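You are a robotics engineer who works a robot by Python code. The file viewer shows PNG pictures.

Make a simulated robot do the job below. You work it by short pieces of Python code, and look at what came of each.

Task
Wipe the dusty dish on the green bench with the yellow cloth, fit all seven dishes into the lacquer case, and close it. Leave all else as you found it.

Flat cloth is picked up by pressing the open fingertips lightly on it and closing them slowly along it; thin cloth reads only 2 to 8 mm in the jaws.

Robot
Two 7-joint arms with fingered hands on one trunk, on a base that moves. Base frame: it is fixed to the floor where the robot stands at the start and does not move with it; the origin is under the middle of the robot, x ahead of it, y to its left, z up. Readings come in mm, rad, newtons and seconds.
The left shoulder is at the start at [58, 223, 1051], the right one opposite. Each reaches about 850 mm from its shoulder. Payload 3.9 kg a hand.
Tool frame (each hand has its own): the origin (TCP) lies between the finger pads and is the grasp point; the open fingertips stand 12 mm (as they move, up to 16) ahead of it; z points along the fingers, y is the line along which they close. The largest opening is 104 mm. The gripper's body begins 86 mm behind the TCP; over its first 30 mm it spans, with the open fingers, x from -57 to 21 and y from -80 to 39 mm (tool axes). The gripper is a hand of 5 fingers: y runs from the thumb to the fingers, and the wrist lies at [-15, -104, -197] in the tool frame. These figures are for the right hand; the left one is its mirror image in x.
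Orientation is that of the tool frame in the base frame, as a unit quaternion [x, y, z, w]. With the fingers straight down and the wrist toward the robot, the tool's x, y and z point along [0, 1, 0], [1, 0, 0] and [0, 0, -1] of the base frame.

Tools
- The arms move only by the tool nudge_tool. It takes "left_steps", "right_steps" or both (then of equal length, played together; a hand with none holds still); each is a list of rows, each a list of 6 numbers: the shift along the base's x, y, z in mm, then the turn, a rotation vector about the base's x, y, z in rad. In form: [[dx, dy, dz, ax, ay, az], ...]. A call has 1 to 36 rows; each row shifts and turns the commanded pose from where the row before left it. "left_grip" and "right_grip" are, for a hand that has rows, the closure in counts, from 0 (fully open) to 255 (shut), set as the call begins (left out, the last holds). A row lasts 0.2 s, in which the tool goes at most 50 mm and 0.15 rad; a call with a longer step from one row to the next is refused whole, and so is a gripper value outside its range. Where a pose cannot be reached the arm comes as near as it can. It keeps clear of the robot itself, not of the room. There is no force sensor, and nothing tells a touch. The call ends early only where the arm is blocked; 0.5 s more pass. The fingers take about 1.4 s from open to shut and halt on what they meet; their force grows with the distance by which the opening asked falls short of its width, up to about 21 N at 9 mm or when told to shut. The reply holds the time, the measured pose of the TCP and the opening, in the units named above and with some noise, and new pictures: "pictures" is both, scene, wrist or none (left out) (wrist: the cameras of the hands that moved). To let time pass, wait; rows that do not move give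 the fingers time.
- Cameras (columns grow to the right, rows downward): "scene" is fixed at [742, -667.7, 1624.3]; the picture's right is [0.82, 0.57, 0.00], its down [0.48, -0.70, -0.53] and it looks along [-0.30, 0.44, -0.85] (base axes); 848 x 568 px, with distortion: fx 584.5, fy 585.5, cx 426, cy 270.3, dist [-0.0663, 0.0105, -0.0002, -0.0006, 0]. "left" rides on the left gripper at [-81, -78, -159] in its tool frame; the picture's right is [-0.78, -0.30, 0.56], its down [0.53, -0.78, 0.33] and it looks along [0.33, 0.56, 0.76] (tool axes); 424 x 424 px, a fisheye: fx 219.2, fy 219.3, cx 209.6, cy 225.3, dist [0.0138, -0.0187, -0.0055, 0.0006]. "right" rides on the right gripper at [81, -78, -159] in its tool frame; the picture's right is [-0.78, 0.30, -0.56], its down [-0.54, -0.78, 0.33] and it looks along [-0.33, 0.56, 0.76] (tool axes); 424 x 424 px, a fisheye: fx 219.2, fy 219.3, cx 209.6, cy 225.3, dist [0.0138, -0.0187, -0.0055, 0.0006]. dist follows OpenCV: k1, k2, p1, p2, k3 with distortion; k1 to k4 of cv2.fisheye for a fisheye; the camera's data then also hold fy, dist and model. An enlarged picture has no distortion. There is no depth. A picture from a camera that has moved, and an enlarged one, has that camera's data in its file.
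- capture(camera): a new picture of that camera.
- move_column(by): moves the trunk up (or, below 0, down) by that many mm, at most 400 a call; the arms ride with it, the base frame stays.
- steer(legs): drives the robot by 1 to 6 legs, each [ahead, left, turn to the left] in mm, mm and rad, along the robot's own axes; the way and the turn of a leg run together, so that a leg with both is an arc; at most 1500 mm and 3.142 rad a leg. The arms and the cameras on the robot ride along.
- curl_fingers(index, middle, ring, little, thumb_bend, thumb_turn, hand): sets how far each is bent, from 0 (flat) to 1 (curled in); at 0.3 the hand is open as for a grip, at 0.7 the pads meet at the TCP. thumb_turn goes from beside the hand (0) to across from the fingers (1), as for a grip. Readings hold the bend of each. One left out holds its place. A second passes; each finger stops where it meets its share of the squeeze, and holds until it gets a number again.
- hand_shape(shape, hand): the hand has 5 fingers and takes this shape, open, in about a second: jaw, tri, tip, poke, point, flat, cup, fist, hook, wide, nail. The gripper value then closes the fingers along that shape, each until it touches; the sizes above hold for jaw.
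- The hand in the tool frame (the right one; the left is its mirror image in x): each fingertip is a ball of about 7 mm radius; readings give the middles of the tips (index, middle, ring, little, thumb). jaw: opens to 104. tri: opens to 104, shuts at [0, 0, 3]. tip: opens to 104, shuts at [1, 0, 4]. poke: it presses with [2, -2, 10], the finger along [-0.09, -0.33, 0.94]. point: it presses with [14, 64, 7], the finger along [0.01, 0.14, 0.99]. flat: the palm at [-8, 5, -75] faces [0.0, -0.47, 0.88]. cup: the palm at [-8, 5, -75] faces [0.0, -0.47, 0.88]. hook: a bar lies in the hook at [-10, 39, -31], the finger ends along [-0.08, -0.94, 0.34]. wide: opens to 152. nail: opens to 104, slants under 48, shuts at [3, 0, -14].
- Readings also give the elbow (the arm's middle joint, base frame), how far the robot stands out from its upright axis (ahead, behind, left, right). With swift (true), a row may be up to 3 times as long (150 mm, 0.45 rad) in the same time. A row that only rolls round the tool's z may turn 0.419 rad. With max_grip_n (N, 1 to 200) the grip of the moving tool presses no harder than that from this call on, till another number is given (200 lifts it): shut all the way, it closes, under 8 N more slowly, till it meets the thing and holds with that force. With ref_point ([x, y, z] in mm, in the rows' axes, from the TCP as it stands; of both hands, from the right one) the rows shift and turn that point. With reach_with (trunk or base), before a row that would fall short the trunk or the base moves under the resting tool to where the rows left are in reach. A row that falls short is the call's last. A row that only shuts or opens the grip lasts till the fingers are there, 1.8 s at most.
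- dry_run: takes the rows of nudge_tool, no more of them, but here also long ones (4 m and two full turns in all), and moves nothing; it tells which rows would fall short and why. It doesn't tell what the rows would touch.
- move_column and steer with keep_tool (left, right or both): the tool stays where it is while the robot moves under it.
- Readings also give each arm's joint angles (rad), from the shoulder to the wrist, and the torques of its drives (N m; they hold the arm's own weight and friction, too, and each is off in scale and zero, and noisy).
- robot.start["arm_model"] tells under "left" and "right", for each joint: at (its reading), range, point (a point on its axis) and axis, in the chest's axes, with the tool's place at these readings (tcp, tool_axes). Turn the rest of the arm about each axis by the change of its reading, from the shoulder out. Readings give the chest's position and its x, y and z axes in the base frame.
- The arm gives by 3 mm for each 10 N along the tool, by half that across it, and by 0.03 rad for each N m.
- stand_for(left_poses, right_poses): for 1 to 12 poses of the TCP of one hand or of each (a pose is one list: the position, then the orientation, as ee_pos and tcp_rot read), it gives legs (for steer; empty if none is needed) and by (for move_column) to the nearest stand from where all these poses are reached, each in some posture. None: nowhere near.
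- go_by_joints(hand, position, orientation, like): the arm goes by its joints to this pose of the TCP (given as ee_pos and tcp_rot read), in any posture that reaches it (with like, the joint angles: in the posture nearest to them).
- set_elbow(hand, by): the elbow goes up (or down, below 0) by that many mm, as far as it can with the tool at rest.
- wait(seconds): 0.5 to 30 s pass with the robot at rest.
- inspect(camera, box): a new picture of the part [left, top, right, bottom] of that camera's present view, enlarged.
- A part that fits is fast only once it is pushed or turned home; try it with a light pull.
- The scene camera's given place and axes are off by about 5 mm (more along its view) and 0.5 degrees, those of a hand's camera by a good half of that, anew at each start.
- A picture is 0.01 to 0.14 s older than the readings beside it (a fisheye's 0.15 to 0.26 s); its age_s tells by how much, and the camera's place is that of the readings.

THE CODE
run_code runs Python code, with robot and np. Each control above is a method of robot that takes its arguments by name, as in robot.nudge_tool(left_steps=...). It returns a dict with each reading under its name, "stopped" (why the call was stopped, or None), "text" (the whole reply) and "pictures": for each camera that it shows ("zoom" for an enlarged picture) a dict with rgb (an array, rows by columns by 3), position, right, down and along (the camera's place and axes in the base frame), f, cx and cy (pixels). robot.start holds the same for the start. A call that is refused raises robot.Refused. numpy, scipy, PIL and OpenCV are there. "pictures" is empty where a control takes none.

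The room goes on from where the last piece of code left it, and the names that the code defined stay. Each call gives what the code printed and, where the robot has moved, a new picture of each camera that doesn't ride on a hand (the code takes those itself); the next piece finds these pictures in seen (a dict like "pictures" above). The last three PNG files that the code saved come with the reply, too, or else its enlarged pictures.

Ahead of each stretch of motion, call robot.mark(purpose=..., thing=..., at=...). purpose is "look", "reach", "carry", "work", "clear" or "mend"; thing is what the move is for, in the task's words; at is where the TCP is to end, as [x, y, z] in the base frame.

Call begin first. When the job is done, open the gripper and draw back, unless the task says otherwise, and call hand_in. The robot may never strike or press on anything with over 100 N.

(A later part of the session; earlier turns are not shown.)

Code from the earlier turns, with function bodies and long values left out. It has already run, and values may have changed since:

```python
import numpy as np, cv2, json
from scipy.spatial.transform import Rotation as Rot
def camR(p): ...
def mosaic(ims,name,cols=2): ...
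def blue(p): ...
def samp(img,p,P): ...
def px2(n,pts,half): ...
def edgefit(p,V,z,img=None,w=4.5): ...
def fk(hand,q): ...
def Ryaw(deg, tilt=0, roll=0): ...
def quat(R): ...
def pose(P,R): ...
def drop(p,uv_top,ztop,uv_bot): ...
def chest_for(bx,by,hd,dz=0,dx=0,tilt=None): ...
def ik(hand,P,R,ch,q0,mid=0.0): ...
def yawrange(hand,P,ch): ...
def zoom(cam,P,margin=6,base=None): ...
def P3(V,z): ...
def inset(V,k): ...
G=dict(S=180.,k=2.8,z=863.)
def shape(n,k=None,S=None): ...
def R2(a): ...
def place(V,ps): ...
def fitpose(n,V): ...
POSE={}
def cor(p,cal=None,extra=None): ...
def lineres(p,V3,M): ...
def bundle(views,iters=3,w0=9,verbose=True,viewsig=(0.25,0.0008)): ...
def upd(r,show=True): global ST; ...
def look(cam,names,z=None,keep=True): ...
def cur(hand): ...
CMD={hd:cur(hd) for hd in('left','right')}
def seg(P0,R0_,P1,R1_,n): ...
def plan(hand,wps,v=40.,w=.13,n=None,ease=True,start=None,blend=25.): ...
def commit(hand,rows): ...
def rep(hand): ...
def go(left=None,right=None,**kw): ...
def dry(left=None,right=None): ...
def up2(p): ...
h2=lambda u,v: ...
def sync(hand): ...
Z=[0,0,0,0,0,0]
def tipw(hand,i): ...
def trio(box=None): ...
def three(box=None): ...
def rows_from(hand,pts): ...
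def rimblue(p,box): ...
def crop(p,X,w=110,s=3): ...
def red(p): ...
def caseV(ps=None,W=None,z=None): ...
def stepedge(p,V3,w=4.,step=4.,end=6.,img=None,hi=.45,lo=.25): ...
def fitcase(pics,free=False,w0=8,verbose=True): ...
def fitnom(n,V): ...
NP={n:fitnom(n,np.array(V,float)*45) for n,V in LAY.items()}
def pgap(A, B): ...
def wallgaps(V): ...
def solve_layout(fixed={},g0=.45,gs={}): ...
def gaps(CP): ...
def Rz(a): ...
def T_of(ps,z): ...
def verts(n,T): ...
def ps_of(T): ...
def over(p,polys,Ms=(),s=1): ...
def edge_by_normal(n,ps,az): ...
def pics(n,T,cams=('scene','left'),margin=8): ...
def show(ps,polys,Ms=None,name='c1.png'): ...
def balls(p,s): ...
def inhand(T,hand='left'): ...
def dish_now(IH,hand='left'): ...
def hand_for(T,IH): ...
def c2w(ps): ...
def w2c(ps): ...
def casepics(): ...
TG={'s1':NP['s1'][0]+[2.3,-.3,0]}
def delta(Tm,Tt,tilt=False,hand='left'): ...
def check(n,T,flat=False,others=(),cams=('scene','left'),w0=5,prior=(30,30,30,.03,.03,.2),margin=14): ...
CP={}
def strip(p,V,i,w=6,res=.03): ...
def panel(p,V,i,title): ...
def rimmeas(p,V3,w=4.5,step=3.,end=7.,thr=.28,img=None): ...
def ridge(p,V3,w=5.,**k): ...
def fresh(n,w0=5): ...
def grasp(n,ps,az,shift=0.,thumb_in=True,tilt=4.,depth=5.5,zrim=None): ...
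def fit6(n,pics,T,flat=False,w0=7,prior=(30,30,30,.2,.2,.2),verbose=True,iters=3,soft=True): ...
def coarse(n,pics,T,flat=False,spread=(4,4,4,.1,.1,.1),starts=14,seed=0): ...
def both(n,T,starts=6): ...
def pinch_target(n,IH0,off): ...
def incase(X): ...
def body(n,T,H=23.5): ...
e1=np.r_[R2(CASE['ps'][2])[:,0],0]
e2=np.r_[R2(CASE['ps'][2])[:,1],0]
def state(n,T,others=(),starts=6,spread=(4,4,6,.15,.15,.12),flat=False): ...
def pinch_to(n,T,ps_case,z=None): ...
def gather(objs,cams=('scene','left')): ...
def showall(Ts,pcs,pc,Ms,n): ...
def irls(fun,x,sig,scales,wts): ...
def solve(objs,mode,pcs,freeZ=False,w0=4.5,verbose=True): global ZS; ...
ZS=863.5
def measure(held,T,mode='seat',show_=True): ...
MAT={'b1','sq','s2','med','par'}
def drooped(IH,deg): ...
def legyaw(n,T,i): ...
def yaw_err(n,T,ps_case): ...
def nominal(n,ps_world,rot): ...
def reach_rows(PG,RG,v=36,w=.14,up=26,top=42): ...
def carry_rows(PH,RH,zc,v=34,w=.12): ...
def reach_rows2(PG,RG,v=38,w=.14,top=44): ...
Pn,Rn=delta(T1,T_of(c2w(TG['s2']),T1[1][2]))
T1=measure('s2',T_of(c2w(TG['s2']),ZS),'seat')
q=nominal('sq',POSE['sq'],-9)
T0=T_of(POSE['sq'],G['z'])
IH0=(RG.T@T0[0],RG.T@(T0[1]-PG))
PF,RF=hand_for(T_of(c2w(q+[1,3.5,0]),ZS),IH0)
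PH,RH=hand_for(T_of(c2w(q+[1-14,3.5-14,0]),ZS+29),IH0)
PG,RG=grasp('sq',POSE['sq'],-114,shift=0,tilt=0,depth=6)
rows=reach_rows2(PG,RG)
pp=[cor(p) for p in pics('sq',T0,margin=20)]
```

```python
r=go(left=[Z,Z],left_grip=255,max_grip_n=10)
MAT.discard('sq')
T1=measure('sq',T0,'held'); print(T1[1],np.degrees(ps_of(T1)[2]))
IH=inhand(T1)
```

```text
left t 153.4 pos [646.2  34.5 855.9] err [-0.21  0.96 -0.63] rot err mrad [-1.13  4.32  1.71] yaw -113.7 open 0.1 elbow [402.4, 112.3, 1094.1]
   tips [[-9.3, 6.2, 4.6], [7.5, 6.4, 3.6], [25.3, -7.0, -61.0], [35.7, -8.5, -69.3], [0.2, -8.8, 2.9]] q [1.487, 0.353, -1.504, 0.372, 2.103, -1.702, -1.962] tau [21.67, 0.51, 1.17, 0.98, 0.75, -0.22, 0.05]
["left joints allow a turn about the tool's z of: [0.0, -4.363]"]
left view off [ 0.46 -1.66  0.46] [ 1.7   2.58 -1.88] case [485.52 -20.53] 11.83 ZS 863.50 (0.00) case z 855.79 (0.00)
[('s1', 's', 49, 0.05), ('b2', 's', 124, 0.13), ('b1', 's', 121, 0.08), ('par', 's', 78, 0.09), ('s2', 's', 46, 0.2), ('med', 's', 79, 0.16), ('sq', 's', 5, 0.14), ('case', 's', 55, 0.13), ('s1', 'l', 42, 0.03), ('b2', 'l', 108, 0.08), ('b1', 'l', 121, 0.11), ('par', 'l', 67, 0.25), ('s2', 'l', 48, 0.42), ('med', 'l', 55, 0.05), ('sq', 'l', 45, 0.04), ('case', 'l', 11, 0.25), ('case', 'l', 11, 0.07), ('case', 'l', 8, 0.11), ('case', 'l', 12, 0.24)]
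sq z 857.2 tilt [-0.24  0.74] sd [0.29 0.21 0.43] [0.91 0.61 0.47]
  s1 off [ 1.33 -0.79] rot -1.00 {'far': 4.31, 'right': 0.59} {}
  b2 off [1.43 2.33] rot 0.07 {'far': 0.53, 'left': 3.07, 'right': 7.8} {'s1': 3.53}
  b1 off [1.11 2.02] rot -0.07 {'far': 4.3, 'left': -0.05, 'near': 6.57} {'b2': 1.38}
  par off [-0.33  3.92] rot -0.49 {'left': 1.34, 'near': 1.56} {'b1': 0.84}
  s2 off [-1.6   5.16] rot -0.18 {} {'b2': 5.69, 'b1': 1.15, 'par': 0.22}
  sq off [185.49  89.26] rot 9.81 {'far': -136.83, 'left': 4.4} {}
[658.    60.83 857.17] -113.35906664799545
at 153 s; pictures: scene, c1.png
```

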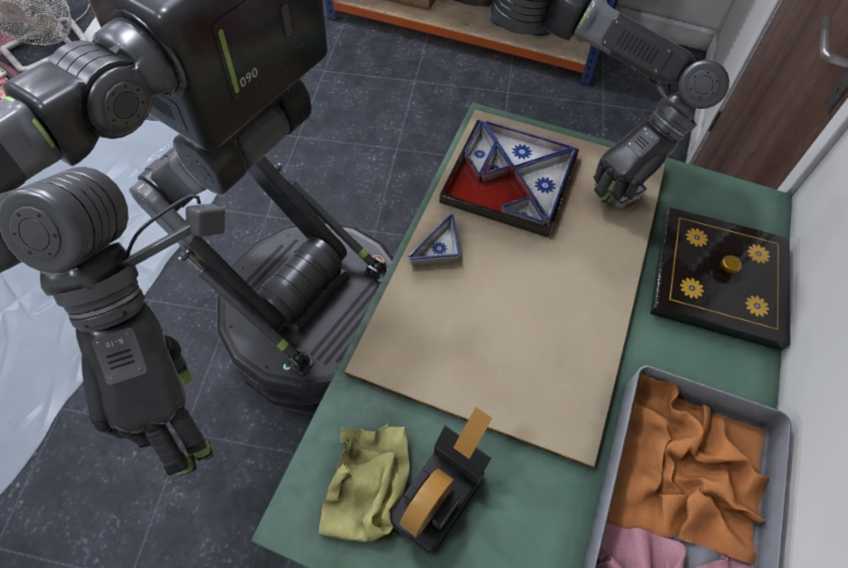

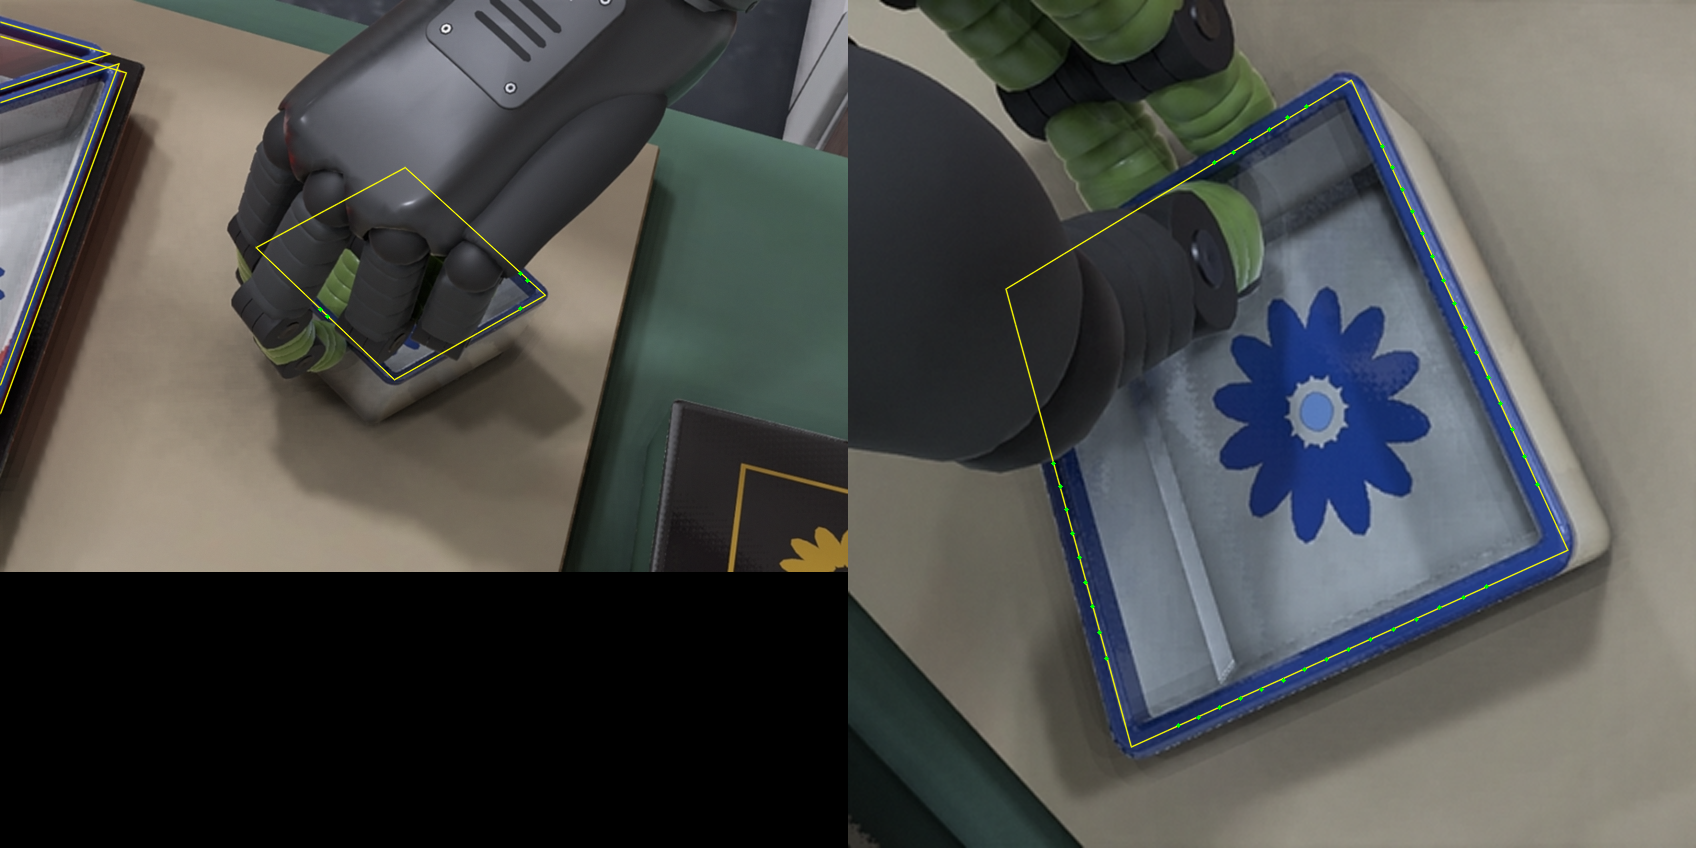

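```python
qs=q.copy()
TG['sq']=qs+[1.0,3.9,np.radians(-.4)]
TH=qs+[-1.8,1.4,np.radians(-.4)]
PH,RH=hand_for(T_of(c2w(TH),ZS+35),IH)
RH=Ryaw(np.degrees(np.arctan2(RH[1,1],RH[0,1])))
rows=carry_rows(PH,RH,910.,v=32)
PF,_=hand_for(T_of(c2w(TG['sq']),ZS),IH)
robot.mark(purpose='carry',thing='square dish into the case',at=PF.tolist())
r=go(left=rows)
Tn=dish_now(IH)
pp,out=both('sq',Tn)
T1=measure('sq',out[1],'held'); print(T1[1],np.degrees(ps_of(T1)[2]), 'expected',Tn[1],np.degrees(ps_of(Tn)[2]))
```

```text
left t 156.2 pos [477.  -86.6 896.9] err [ 0.58  0.77 -0.1 ] rot err mrad [-0.17  6.32  7.01] yaw -123.5 open 0.2 elbow [346.7, 222.6, 1108.6]
   tips [[-9.3, 6.2, 4.6], [7.5, 6.4, 3.6], [25.9, -4.4, -65.4], [37.5, -5.7, -71.1], [0.2, -8.8, 2.9]] q [1.534, 0.73, -1.552, 1.642, 2.121, -1.339, -1.33] tau [16.38, -0.33, 4.0, 0.86, 0.8, 0.2, 0.07]
["left joints allow a turn about the tool's z of: [2.094, -3.665]"]
coarse [-0.24 -0.24 -0.24 -0.24 -0.24]
sq at [495.85 -67.05 896.41] yaw -128.82 tilt deg [-7.3  5.2] sd [ 6.7  18.88 22.55] [ 1.99 10.72  3.4 ] [[(9, 0.02), (15, -0.02)]]
   scene 0.125 tool [-21.23 -58.79   4.71 -26.73  -0.16   5.5   31.13   5.39  -3.98  36.63 -53.24  -4.77]
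coarse [-0.49 -0.49 -0.49 -0.49 -0.49]
sq at [493.98 -62.57 895.24] yaw -123.89 tilt deg [3.41 4.26] sd [0.21 0.28 0.65] [1.55 0.52 0.37] [[(15, -0.01), (6, -0.02), (8, 0.0), (15, 0.0)]]
   left 0.199 tool [-28.29 -58.98   4.16 -28.76  -0.33  -1.22  30.14   0.16  -1.06  30.6  -58.49   4.32]
left view off [ 0.14 -0.84 -0.64] [1.38 0.51 1.55] case [485.31 -20.3 ] 12.12 ZS 863.50 (0.00) case z 855.79 (0.00)
[('s1', 's', 38, 0.05), ('b2', 's', 102, 0.13), ('b1', 's', 36, 0.07), ('par', 's', 21, 0.07), ('med', 's', 79, 0.16), ('sq', 's', 29, 0.05), ('case', 's', 68, 0.13), ('s1', 'l', 27, 0.07), ('b2', 'l', 113, 0.06), ('b1', 'l', 107, 0.04), ('par', 'l', 51, 0.12), ('s2', 'l', 50, 0.04), ('med', 'l', 8, 0.34), ('sq', 'l', 45, 0.07), ('case', 'l', 28, 0.14), ('case', 'l', 1, 2.95), ('case', 'l', 24, 0.13)]
sq z 895.1 tilt [4.13 4.18] sd [0.18 0.17 0.28] [0.57 0.59 0.4 ]
  s1 off [ 1.25 -1.45] rot -1.18 {'far': 4.43, 'right': -0.19} {}
  b2 off [1.66 1.77] rot -0.28 {'far': 0.0, 'left': 3.8, 'right': 7.07} {'s1': 3.59}
  b1 off [1.34 1.74] rot -0.44 {'far': 3.88, 'left': -0.32, 'near': 6.99} {'b2': 1.54}
  par off [-0.1   4.29] rot -0.90 {'left': 0.83, 'near': 1.63} {'b1': 0.51}
  s2 off [-1.22  4.86] rot -0.60 {} {'b2': 5.35, 'b1': 0.91, 'par': 0.55}
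  sq off [-0.75  1.92] rot -0.91 {'right': 4.98} {'s1': 5.0, 'b2': 2.89, 'b1': 2.1, 'par': 6.13, 's2': 3.95}
[493.62 -62.58 895.1 ] -123.79593804256346 expected [493.11 -62.67 898.14] -123.16920862392264
at 156 s; pictures: scene, c1.png
```

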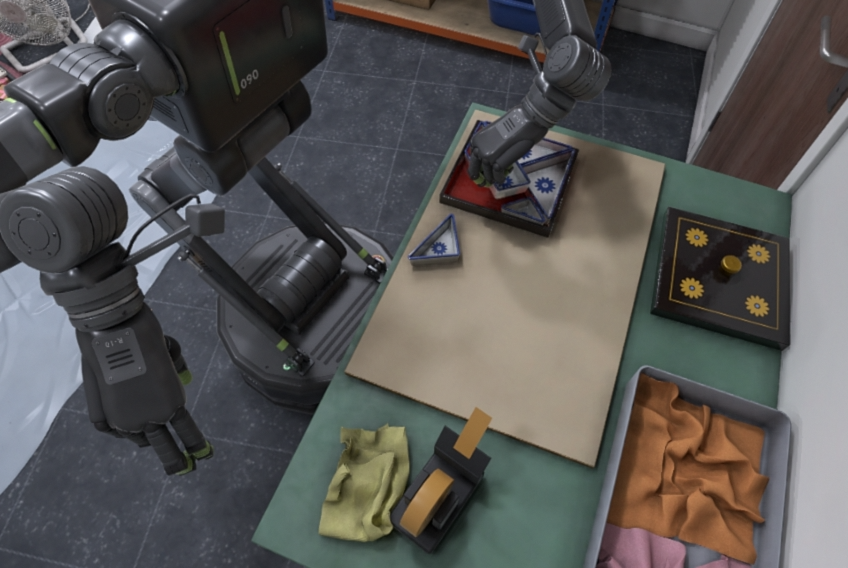

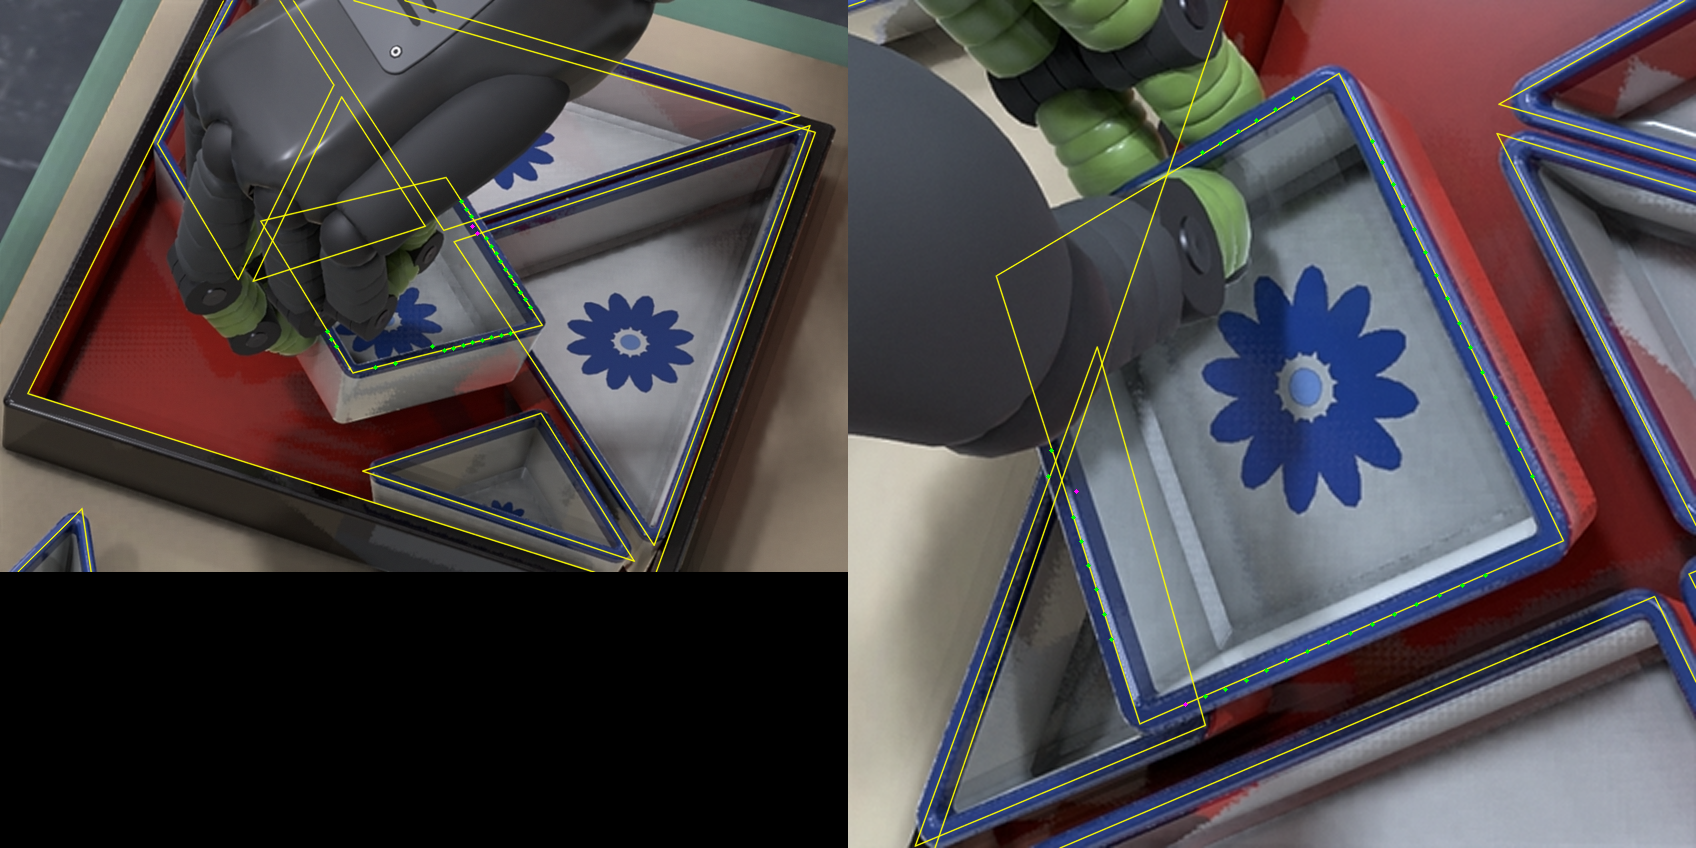

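```python
TG['sq']=qs+[.9,3.7,np.radians(-.6)]
da=pinch_to('sq',T1,qs+[-1.1,1.7,np.radians(-.8)],z=ZS+2.5); db=pinch_to('sq',T1,TG['sq'],z=ZS+.2); print(da,db)
P0,R0c=CMD['left']
rows=plan('left',[(P0+da,R0c)],n=4)+plan('left',[(P0+db,R0c)],n=2,start=(P0+da,R0c))+[Z]
r=go(left=rows)
T1=measure('sq',T_of(c2w(TG['sq']),ZS),'held'); print(T1[1],np.degrees(ps_of(T1)[2]))
```

```text
pinch in dish [28.89 -0.48 -4.69]
pinch in dish [28.89 -0.48 -4.69]
[ -0.08  -0.04 -32.09] [  1.54   2.28 -34.39]
left t 157.7 pos [478.3 -85.  861.6] err [ 0.35  0.09 -1.02] rot err mrad [-0.17  6.32  7.01] yaw -123.5 open 0.2 elbow [347.4, 217.5, 1094.8]
   tips [[-9.3, 6.2, 4.6], [7.5, 6.4, 3.6], [25.9, -4.4, -65.4], [37.5, -5.7, -71.1], [-0.1, -7.8, 1.9]] q [1.468, 0.723, -1.562, 1.616, 2.077, -1.304, -1.375] tau [16.3, 0.23, 3.97, 1.17, 0.73, 0.08, 0.03]
["left joints allow a turn about the tool's z of: [2.094, -3.665]"]
left view off [-1.19 -1.69 -0.53] [-2.51  2.44 -3.17] case [485.25 -20.27] 12.06 ZS 863.50 (0.00) case z 855.79 (0.00)
[('s1', 's', 37, 0.07), ('b2', 's', 113, 0.13), ('b1', 's', 44, 0.03), ('par', 's', 39, 0.09), ('med', 's', 79, 0.15), ('sq', 's', 17, 0.03), ('case', 's', 68, 0.1), ('s1', 'l', 37, 0.03), ('par', 'l', 55, 0.14), ('s2', 'l', 50, 0.03), ('sq', 'l', 42, 0.06), ('case', 'l', 16, 0.09), ('case', 'l', 1, 2.73), ('case', 'l', 19, 0.07)]
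sq z 864.9 tilt [0.4  0.13] sd [0.28 0.22 0.41] [0.79 0.65 0.51]
  s1 off [ 1.31 -1.36] rot -1.28 {'far': 4.4, 'right': -0.17} {}
  b2 off [1.67 1.71] rot -0.12 {'far': 0.22, 'left': 3.78, 'right': 7.08} {'s1': 3.51}
  b1 off [1.58 1.73] rot -0.40 {'far': 3.66, 'left': -0.25, 'near': 7.21} {'b2': 1.26}
  par off [-0.01  4.33] rot -0.92 {'left': 0.78, 'near': 1.71} {'b1': 0.5}
  s2 off [-1.08  4.99] rot -0.65 {} {'b2': 5.51, 'b1': 0.84, 'par': 0.62}
  sq off [-0.88  3.13] rot -1.08 {'right': 6.19} {'s1': 5.96, 'b2': 1.93, 'b1': 1.46, 'par': 5.06, 's2': 2.94}
[493.13 -61.4  864.91] -124.01765971618835
at 158 s; pictures: scene, c1.png
```

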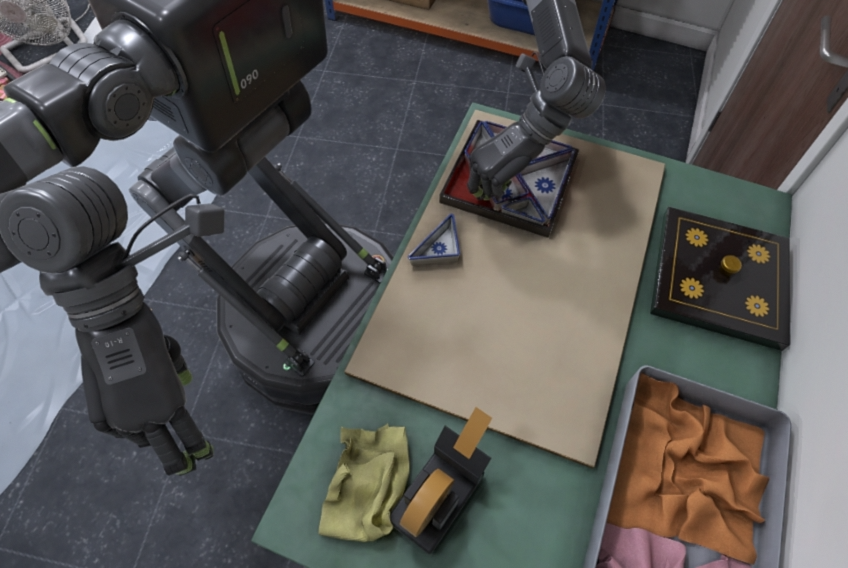

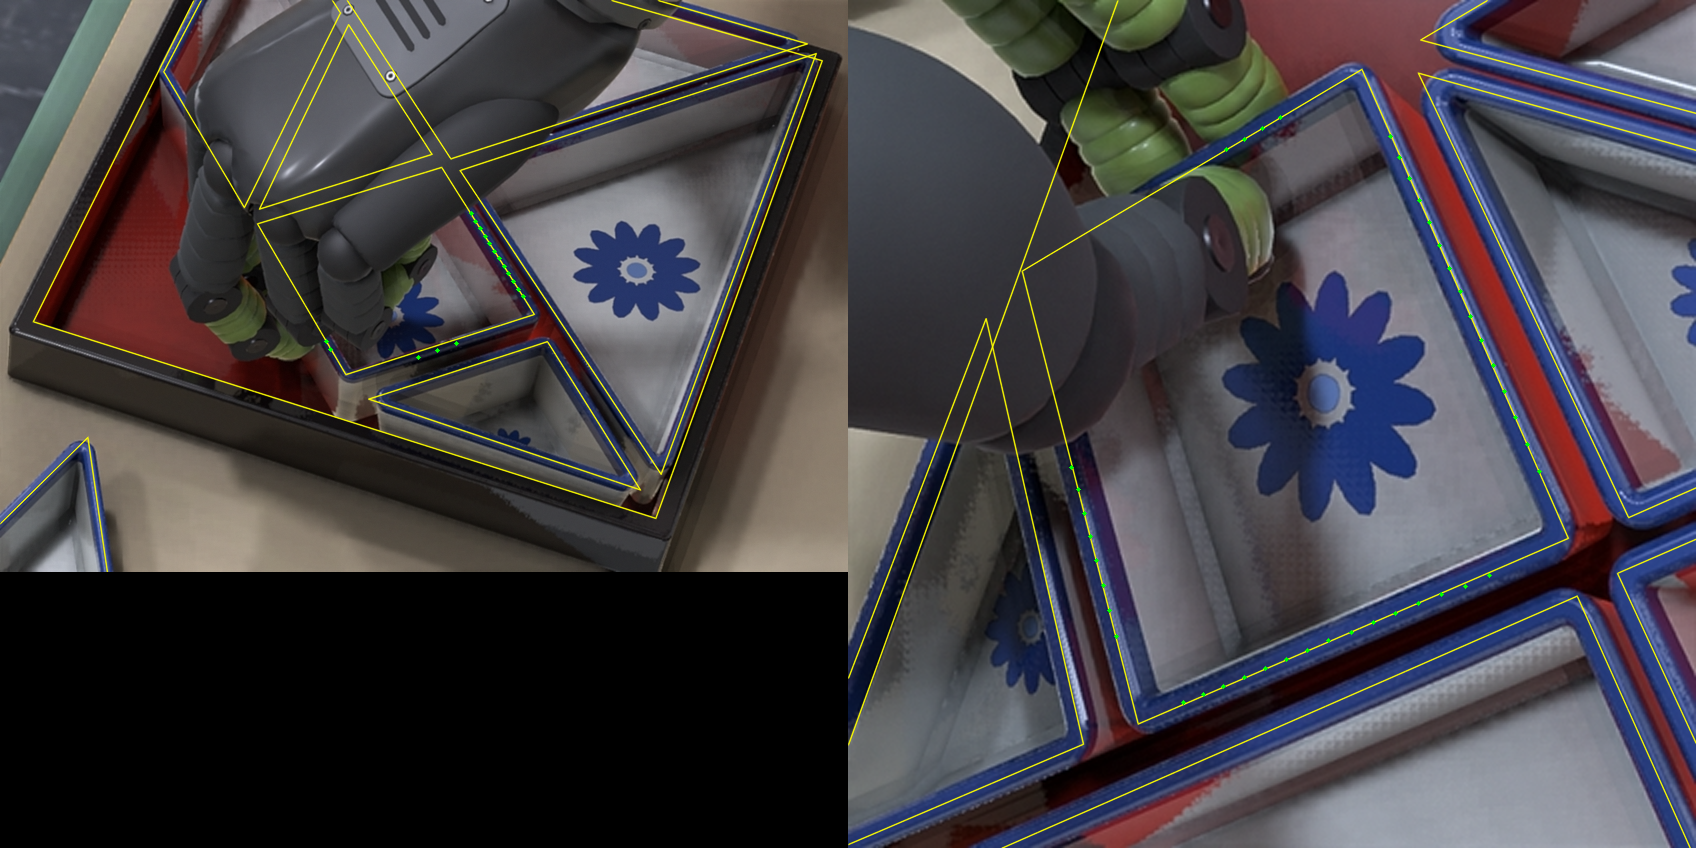

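```python
d=1.9*np.r_[e1[:2],0]+.6*np.r_[e2[:2],0]
r=go(left=[np.r_[d*.6,0,0,.004].tolist(),np.r_[d*.4,0,0,.003].tolist()])
robot.mark(purpose='clear',thing='square dish',at=(CMD['left'][0]+[0,0,26]).tolist())
r=go(left=[Z],left_grip=224)
T1=measure('sq',T_of(c2w(TG['sq']),ZS),'seat'); CP['sq']=w2c(ps_of(T1))
print(solve_layout(fixed=CP,g0=0.45))
fresh('med'); print(shape('med'))
```

```text
left t 158.5 pos [479.6 -84.8 862.5] err [-0.09 -0.69 -0.12] rot err mrad [-0.19  6.32  0.01] yaw -123.5 open 0.2 elbow [347.0, 216.5, 1093.1]
   tips [[-9.3, 6.2, 4.6], [7.5, 6.4, 3.6], [25.9, -4.4, -65.4], [37.5, -5.7, -71.1], [-0.1, -7.8, 1.9]] q [1.468, 0.723, -1.56, 1.611, 2.079, -1.307, -1.379] tau [16.35, -0.09, 4.38, 0.82, 0.54, 0.11, 0.07]
["left joints allow a turn about the tool's z of: [2.094, -3.665]"]
left t 160.0 pos [479.7 -84.4 862.5] err [ 0.01 -0.29 -0.12] rot err mrad [-0.19  6.32  0.01] yaw -123.5 open 12.9 elbow [347.0, 216.5, 1093.1]
   tips [[-9.2, 13.6, 4.6], [9.0, 13.3, 3.2], [25.3, -7.4, -57.5], [37.0, -7.1, -63.6], [-0.4, -14.5, 3.2]] q [1.468, 0.723, -1.56, 1.611, 2.079, -1.307, -1.379] tau [16.44, 0.0, 4.07, 1.41, 0.76, 0.12, 0.08]
["left joints allow a turn about the tool's z of: [2.094, -3.665]"]
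left view off [ 0.69 -0.47 -0.42] [ 0.14 -1.67  0.42] case [485.26 -20.2 ] 12.06 ZS 863.50 (0.00) case z 855.79 (0.00)
[('s1', 's', 34, 0.06), ('b2', 's', 112, 0.13), ('b1', 's', 43, 0.03), ('par', 's', 40, 0.05), ('med', 's', 79, 0.15), ('sq', 's', 16, 0.49), ('case', 's', 67, 0.1), ('s1', 'l', 31, 0.06), ('par', 'l', 55, 0.15), ('s2', 'l', 50, 0.06), ('sq', 'l', 47, 0.06), ('case', 'l', 18, 0.05), ('case', 'l', 1, 2.88), ('case', 'l', 15, 0.07)]
  s1 off [ 1.35 -1.49] rot -1.32 {'far': 4.36, 'right': -0.33} {}
  b2 off [1.67 1.71] rot -0.13 {'far': 0.21, 'left': 3.79, 'right': 7.08} {'s1': 3.54}
  b1 off [1.53 1.68] rot -0.40 {'far': 3.72, 'left': -0.2, 'near': 7.16} {'b2': 1.27}
  par off [-0.01  4.15] rot -0.82 {'left': 0.99, 'near': 1.75} {'b1': 0.65}
  s2 off [-0.91  4.68] rot -0.70 {} {'b2': 5.14, 'b1': 0.84, 'par': 0.86}
  sq off [1.66 3.73] rot -0.25 {'right': 6.78} {'s1': 4.3, 'b2': 0.1, 'b1': 0.63, 'par': 6.66, 's2': 3.92}
({'med': array([0.63, 0.63])}, np.float64(2.721539398427701))
med at [ 463.43 -215.68  857.43] yaw -95.50 tilt deg [ 0. -0.] sd [0.05 0.09 0.  ] [0.  0.  0.1] [[(34, -0.06), (23, -0.07), (23, -0.06)]]
[[-57.92 -18.85]
 [ 57.92 -18.85]
 [  0.    39.07]]
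at 160 s; pictures: scene, c1.png
```

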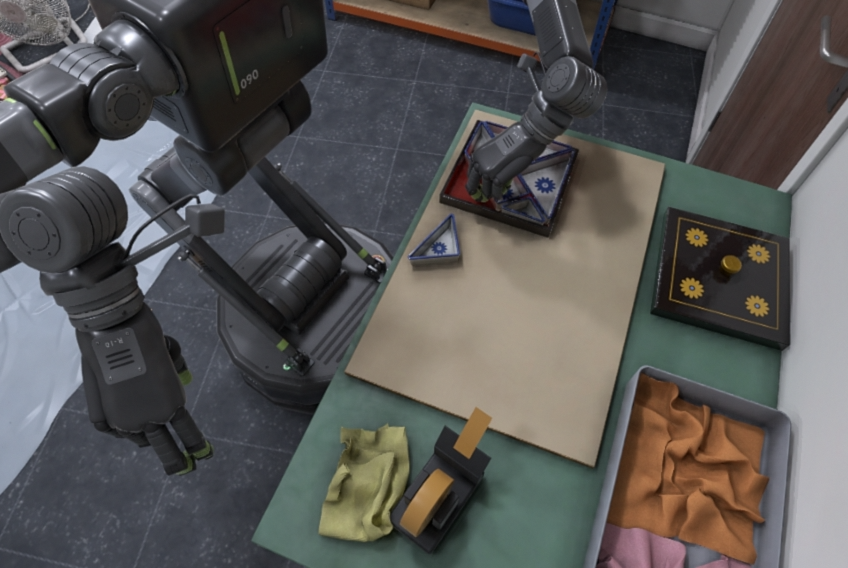

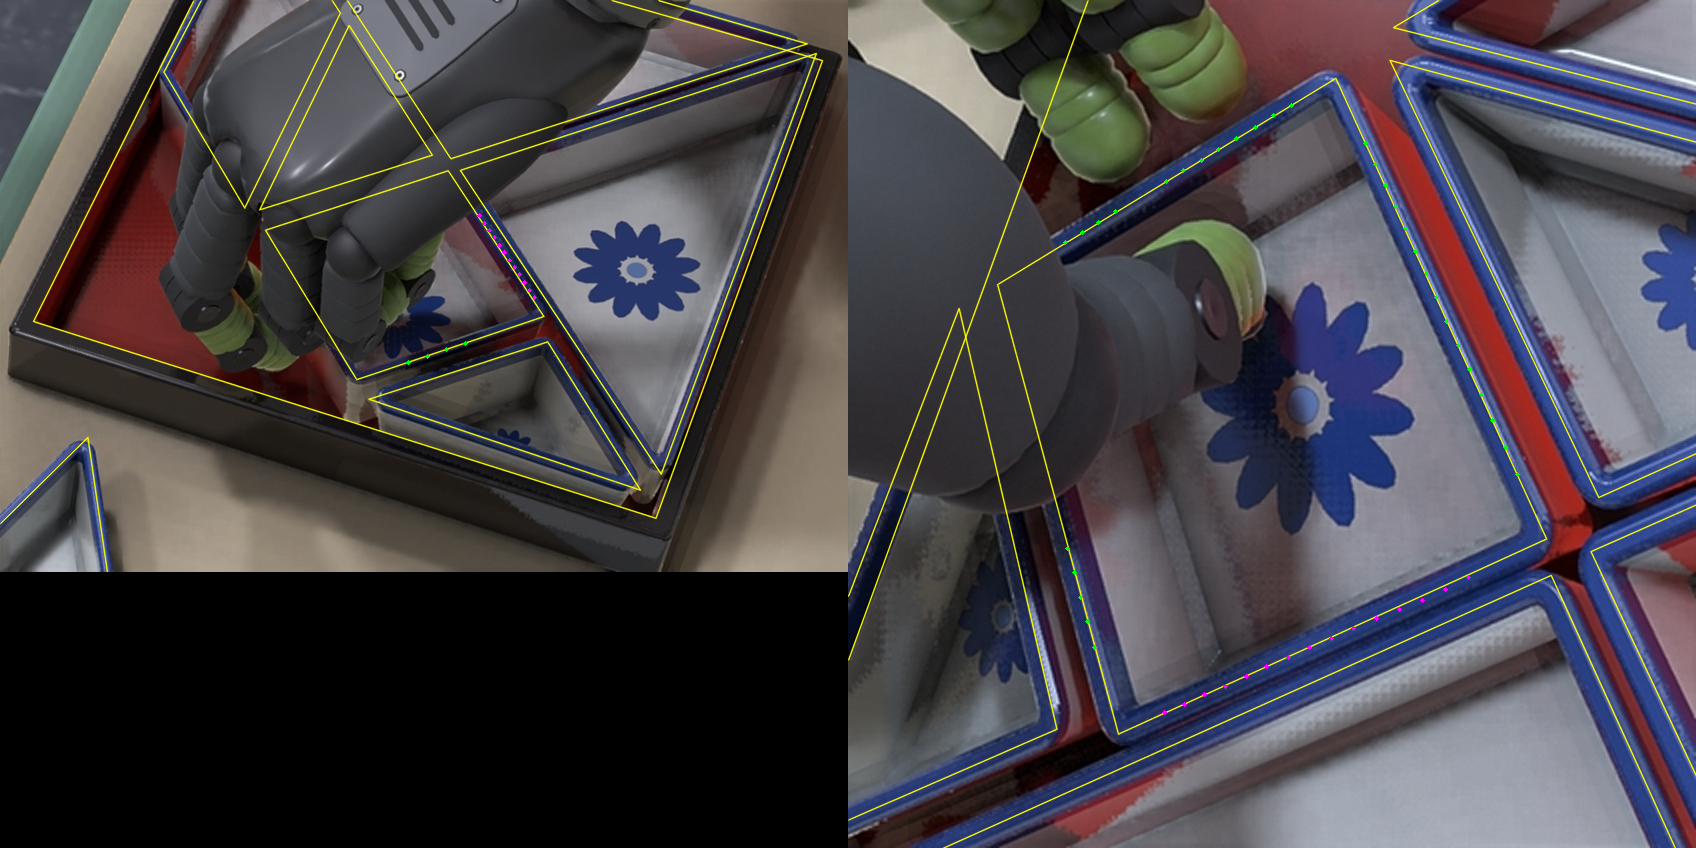

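```python
T0=T_of(POSE['med'],G['z'])
TG['med']=NP['med'][0]+[.65,.65,0]
for az in (40,-50):
    PG,RG=grasp('med',POSE['med'],az,shift=0,tilt=0,depth=5)
    rows=reach_rows2(PG,RG,w=.148)
    IH0=(RG.T@T0[0],RG.T@(T0[1]-PG))
    PF,RF=hand_for(T_of(c2w(TG['med']),ZS),IH0); print(len(rows),PF,np.degrees(np.arctan2(RF[1,1],RF[0,1])))
    dry(left=rows+[[0,0,50,0,0,0],np.r_[PF-PG-[0,0,15],Rot.from_matrix(RF@RG.T).as_rotvec()].tolist(),[0,0,-35,0,0,0]])
for j in robot.start['arm_model']['left']['joints'] if 'joints' in robot.start['arm_model']['left'] else []: print(j['range'])
print(robot.start['arm_model']['left'].keys())
```

```text
edge 2 normal 39.5 s 27.6 of 81.9 pinch [ 484.75 -198.1   854.03]
26 [ 445.34 -117.46  863.6 ] -77.94316530330919
every row is in reach
left fingertips at the last pose, as now bent (base frame): [[439.0, -133.0, 859.0], [457.0, -129.0, 859.0], [468.0, -105.0, 921.0], [479.0, -103.0, 927.0], [442.0, -104.0, 860.0]]
edge 1 normal -50.5 s 54.3 of 81.9 pinch [ 481.01 -236.99  854.03]
16 [412.79 -96.37 863.6 ] -167.94316530330914
every row is in reach
left fingertips at the last pose, as now bent (base frame): [[396.0, -89.0, 860.0], [400.0, -107.0, 860.0], [424.0, -118.0, 922.0], [427.0, -130.0, 928.0], [426.0, -92.0, 861.0]]
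dict_keys(['at', 'range', 'point', 'axis', 'slides', 'tcp', 'tool_axes'])
at 160 s; pictures: scene
```

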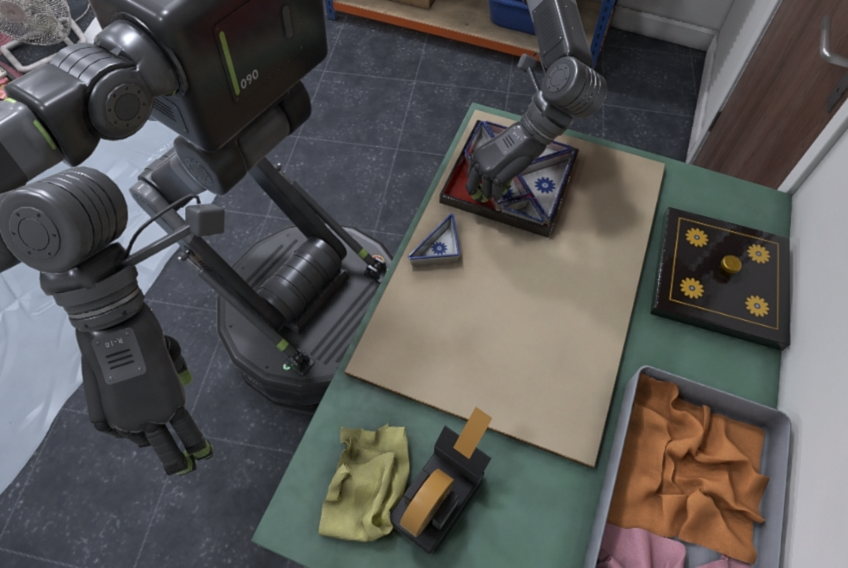

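```python
PG,RG=grasp('med',POSE['med'],40,shift=0,tilt=0,depth=5)
rows=reach_rows2(PG,RG,w=.148)
print(np.abs(np.array(rows)).max(0))
robot.mark(purpose='reach',thing='wiped medium triangle dish',at=PG.tolist())
r=go(left=rows)
pp=[cor(p) for p in pics('med',T0,margin=20)]
mosaic([over(p,[verts('med',T0)],s=1 if p['cam']=='scene' else 2) for p in pp],'c1.png')
measure(None,None)
```

```text
edge 2 normal 39.5 s 27.6 of 81.9 pinch [ 484.75 -198.1   854.03]
[ 0.51 11.96 16.    0.    0.    0.14]
left t 165.6 pos [ 483.2 -199.4  856.7] err [-1.39 -1.17 -0.83] rot err mrad [ 6.28 -0.75 -3.04] yaw 39.3 open 13.0 elbow [421.1, 37.3, 1142.3]
   tips [[-9.2, 13.6, 4.6], [9.0, 13.3, 3.2], [24.9, -7.2, -54.5], [35.8, -8.2, -62.0], [-0.4, -14.5, 3.2]] q [1.674, 0.119, -1.866, 1.848, 1.101, -1.782, 2.436] tau [16.17, -0.44, 3.62, 0.14, -0.6, -0.36, 0.09]
["left joints allow a turn about the tool's z of: [1.745, -0.698]"]
left view off [-0.92 -0.13 -0.1 ] [0.21 2.09 0.54] case [485.38 -20.46] 12.0 ZS 863.50 (0.00) case z 855.79 (0.00)
[('s1', 's', 48, 0.13), ('b2', 's', 123, 0.09), ('b1', 's', 65, 0.02), ('par', 's', 77, 0.1), ('s2', 's', 47, 0.13), ('sq', 's', 56, 0.14), ('med', 's', 61, 0.16), ('case', 's', 28, 0.03), ('s1', 'l', 12, 0.49), ('b2', 'l', 67, 0.02), ('med', 'l', 60, 0.05), ('case', 'l', 5, 0.02), ('case', 'l', 1, 0.2), ('case', 'l', 4, 0.01), ('case', 'l', 5, 0.04)]
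  s1 off [ 1.17 -1.02] rot -1.12 {'far': 4.49, 'right': 0.28} {}
  b2 off [1.51 2.18] rot -0.11 {'far': 0.41, 'left': 3.31, 'right': 7.56} {'s1': 3.63}
  b1 off [1.3 2. ] rot -0.37 {'far': 3.95, 'left': -0.48, 'near': 6.92} {'b2': 1.21}
  par off [-0.16  4.26] rot -0.71 {'left': 0.92, 'near': 1.64} {'b1': 0.82}
  s2 off [-1.44  5.26] rot -0.39 {} {'b2': 5.59, 'b1': 1.06, 'par': 0.3}
  sq off [1.35 4.22] rot -0.44 {'right': 7.28} {'s1': 4.63, 'b2': 0.07, 'b1': 0.52, 'par': 6.12, 's2': 4.28}
at 166 s; pictures: scene, c1.png
```

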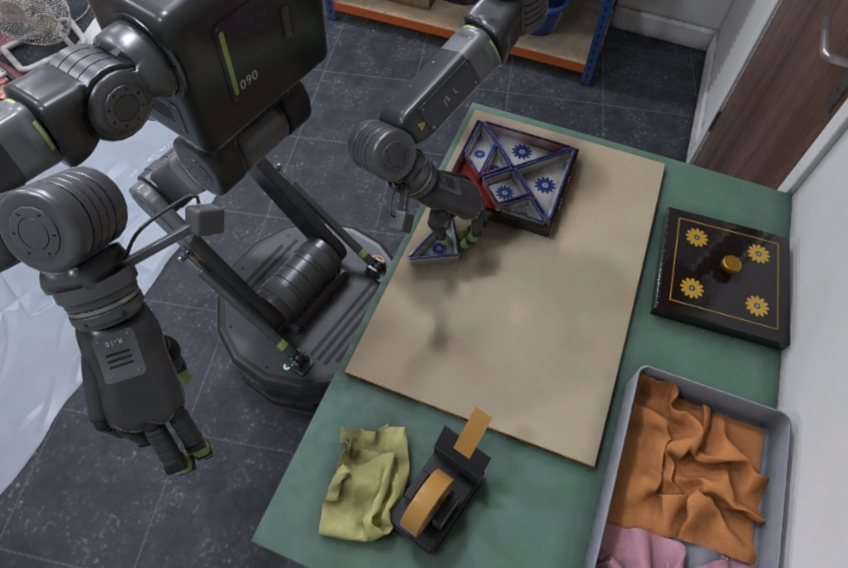

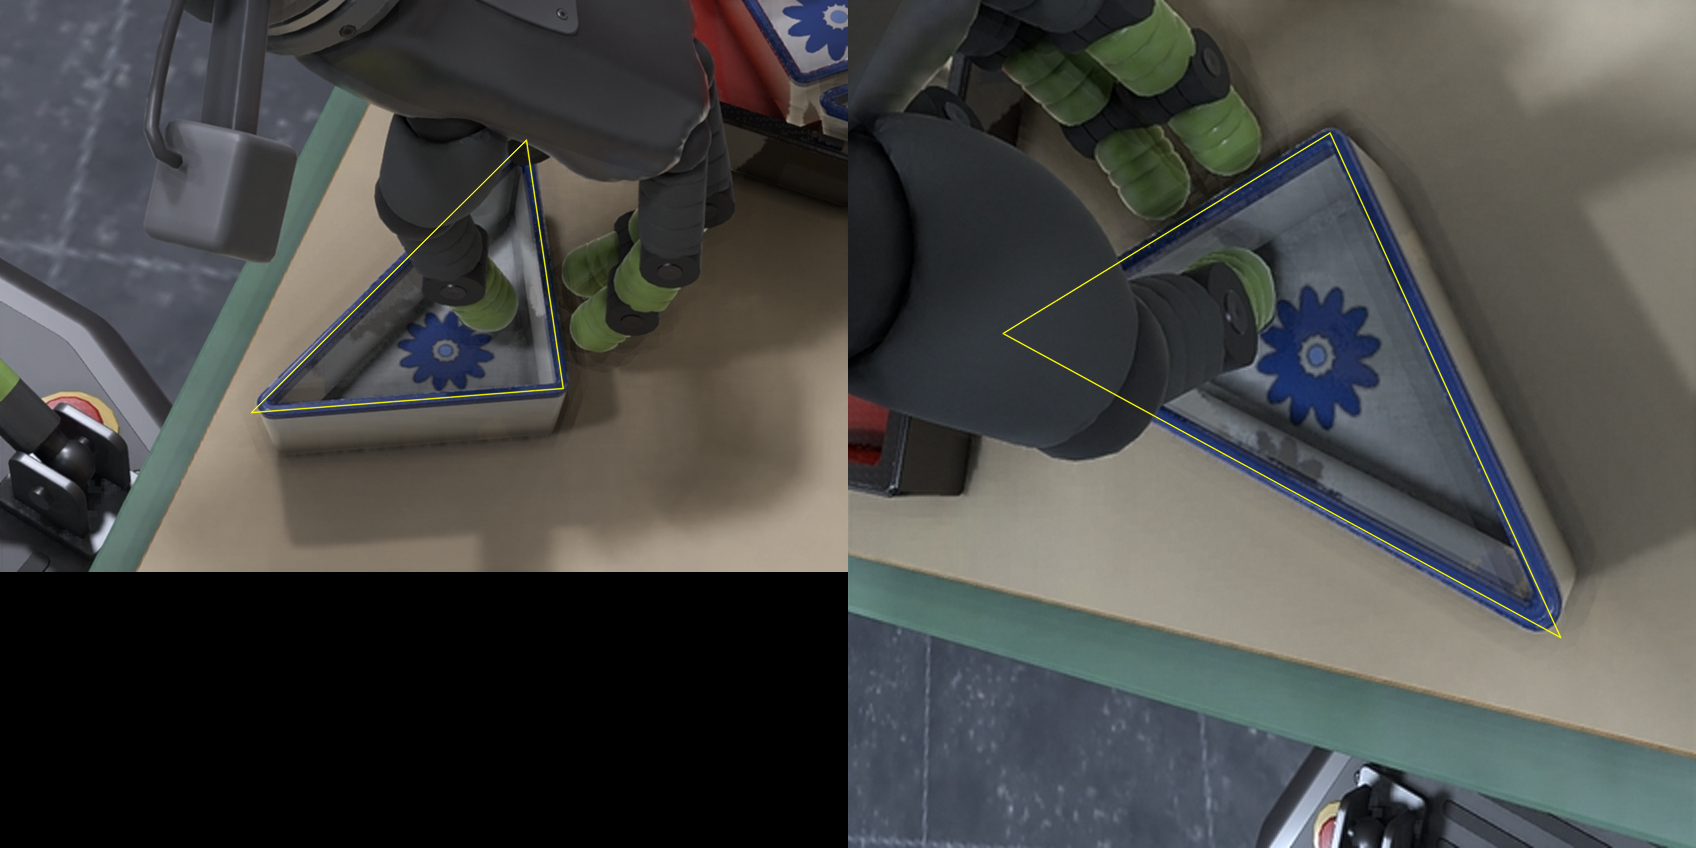

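```python
r=go(left=[[.5,.4,.8,0,0,0],Z,Z,Z,Z],left_grip=255,max_grip_n=10)
MAT.discard('med')
T1=measure('med',T0,'held'); print(T1[1],np.degrees(ps_of(T1)[2]))
IH=inhand(T1)
```

```text
left t 167.1 pos [ 483.8 -198.7  857.2] err [-1.29 -0.87 -1.13] rot err mrad [ 4.47  0.1  -1.23] yaw 39.4 open 0.7 elbow [418.7, 37.7, 1142.8]
   tips [[-8.4, 5.5, 4.0], [7.1, 6.8, 3.4], [25.0, -6.7, -60.9], [34.2, -7.6, -66.6], [0.4, -8.4, 3.3]] q [1.676, 0.122, -1.864, 1.85, 1.101, -1.782, 2.435] tau [16.36, -0.18, 3.48, 0.91, -0.49, -0.33, 0.06]
["left joints allow a turn about the tool's z of: [1.745, -0.698]"]
left view off [-0.47  0.48  0.15] [ 1.68  1.95 -0.31] case [485.42 -20.57] 11.93 ZS 863.50 (0.00) case z 855.79 (0.00)
[('s1', 's', 48, 0.12), ('b2', 's', 123, 0.08), ('b1', 's', 66, 0.03), ('par', 's', 77, 0.09), ('s2', 's', 46, 0.13), ('sq', 's', 57, 0.14), ('med', 's', 56, 0.05), ('case', 's', 28, 0.06), ('s1', 'l', 11, 0.1), ('b2', 'l', 66, 0.01), ('med', 'l', 55, 0.04), ('case', 'l', 5, 0.07), ('case', 'l', 2, 0.38), ('case', 'l', 3, 0.05), ('case', 'l', 5, 0.09)]
med z 857.8 tilt [0.17 0.73] sd [0.32 0.5  0.76] [0.63 0.84 0.28]
  s1 off [ 1.28 -0.9 ] rot -1.09 {'far': 4.38, 'right': 0.42} {}
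  b2 off [1.5  2.36] rot -0.02 {'far': 0.55, 'left': 3.08, 'right': 7.78} {'s1': 3.64}
  b1 off [1.19 2.13] rot -0.28 {'far': 4.11, 'left': -0.47, 'near': 6.76} {'b2': 1.24}
  par off [-0.21  4.29] rot -0.64 {'left': 0.91, 'near': 1.62} {'b1': 0.78}
  s2 off [-1.49  5.36] rot -0.21 {} {'b2': 5.7, 'b1': 1.05, 'par': 0.19}
  sq off [1.38 4.3 ] rot -0.47 {'right': 7.36} {'s1': 4.69, 'b2': 0.04, 'b1': 0.61, 'par': 6.09, 's2': 4.23}
  med off [  -3.63 -127.48] rot 117.45 {'near': -9.36, 'right': -147.32} {}
[ 461.92 -217.15  857.76] -95.6182109539035
at 167 s; pictures: scene, c1.png
```

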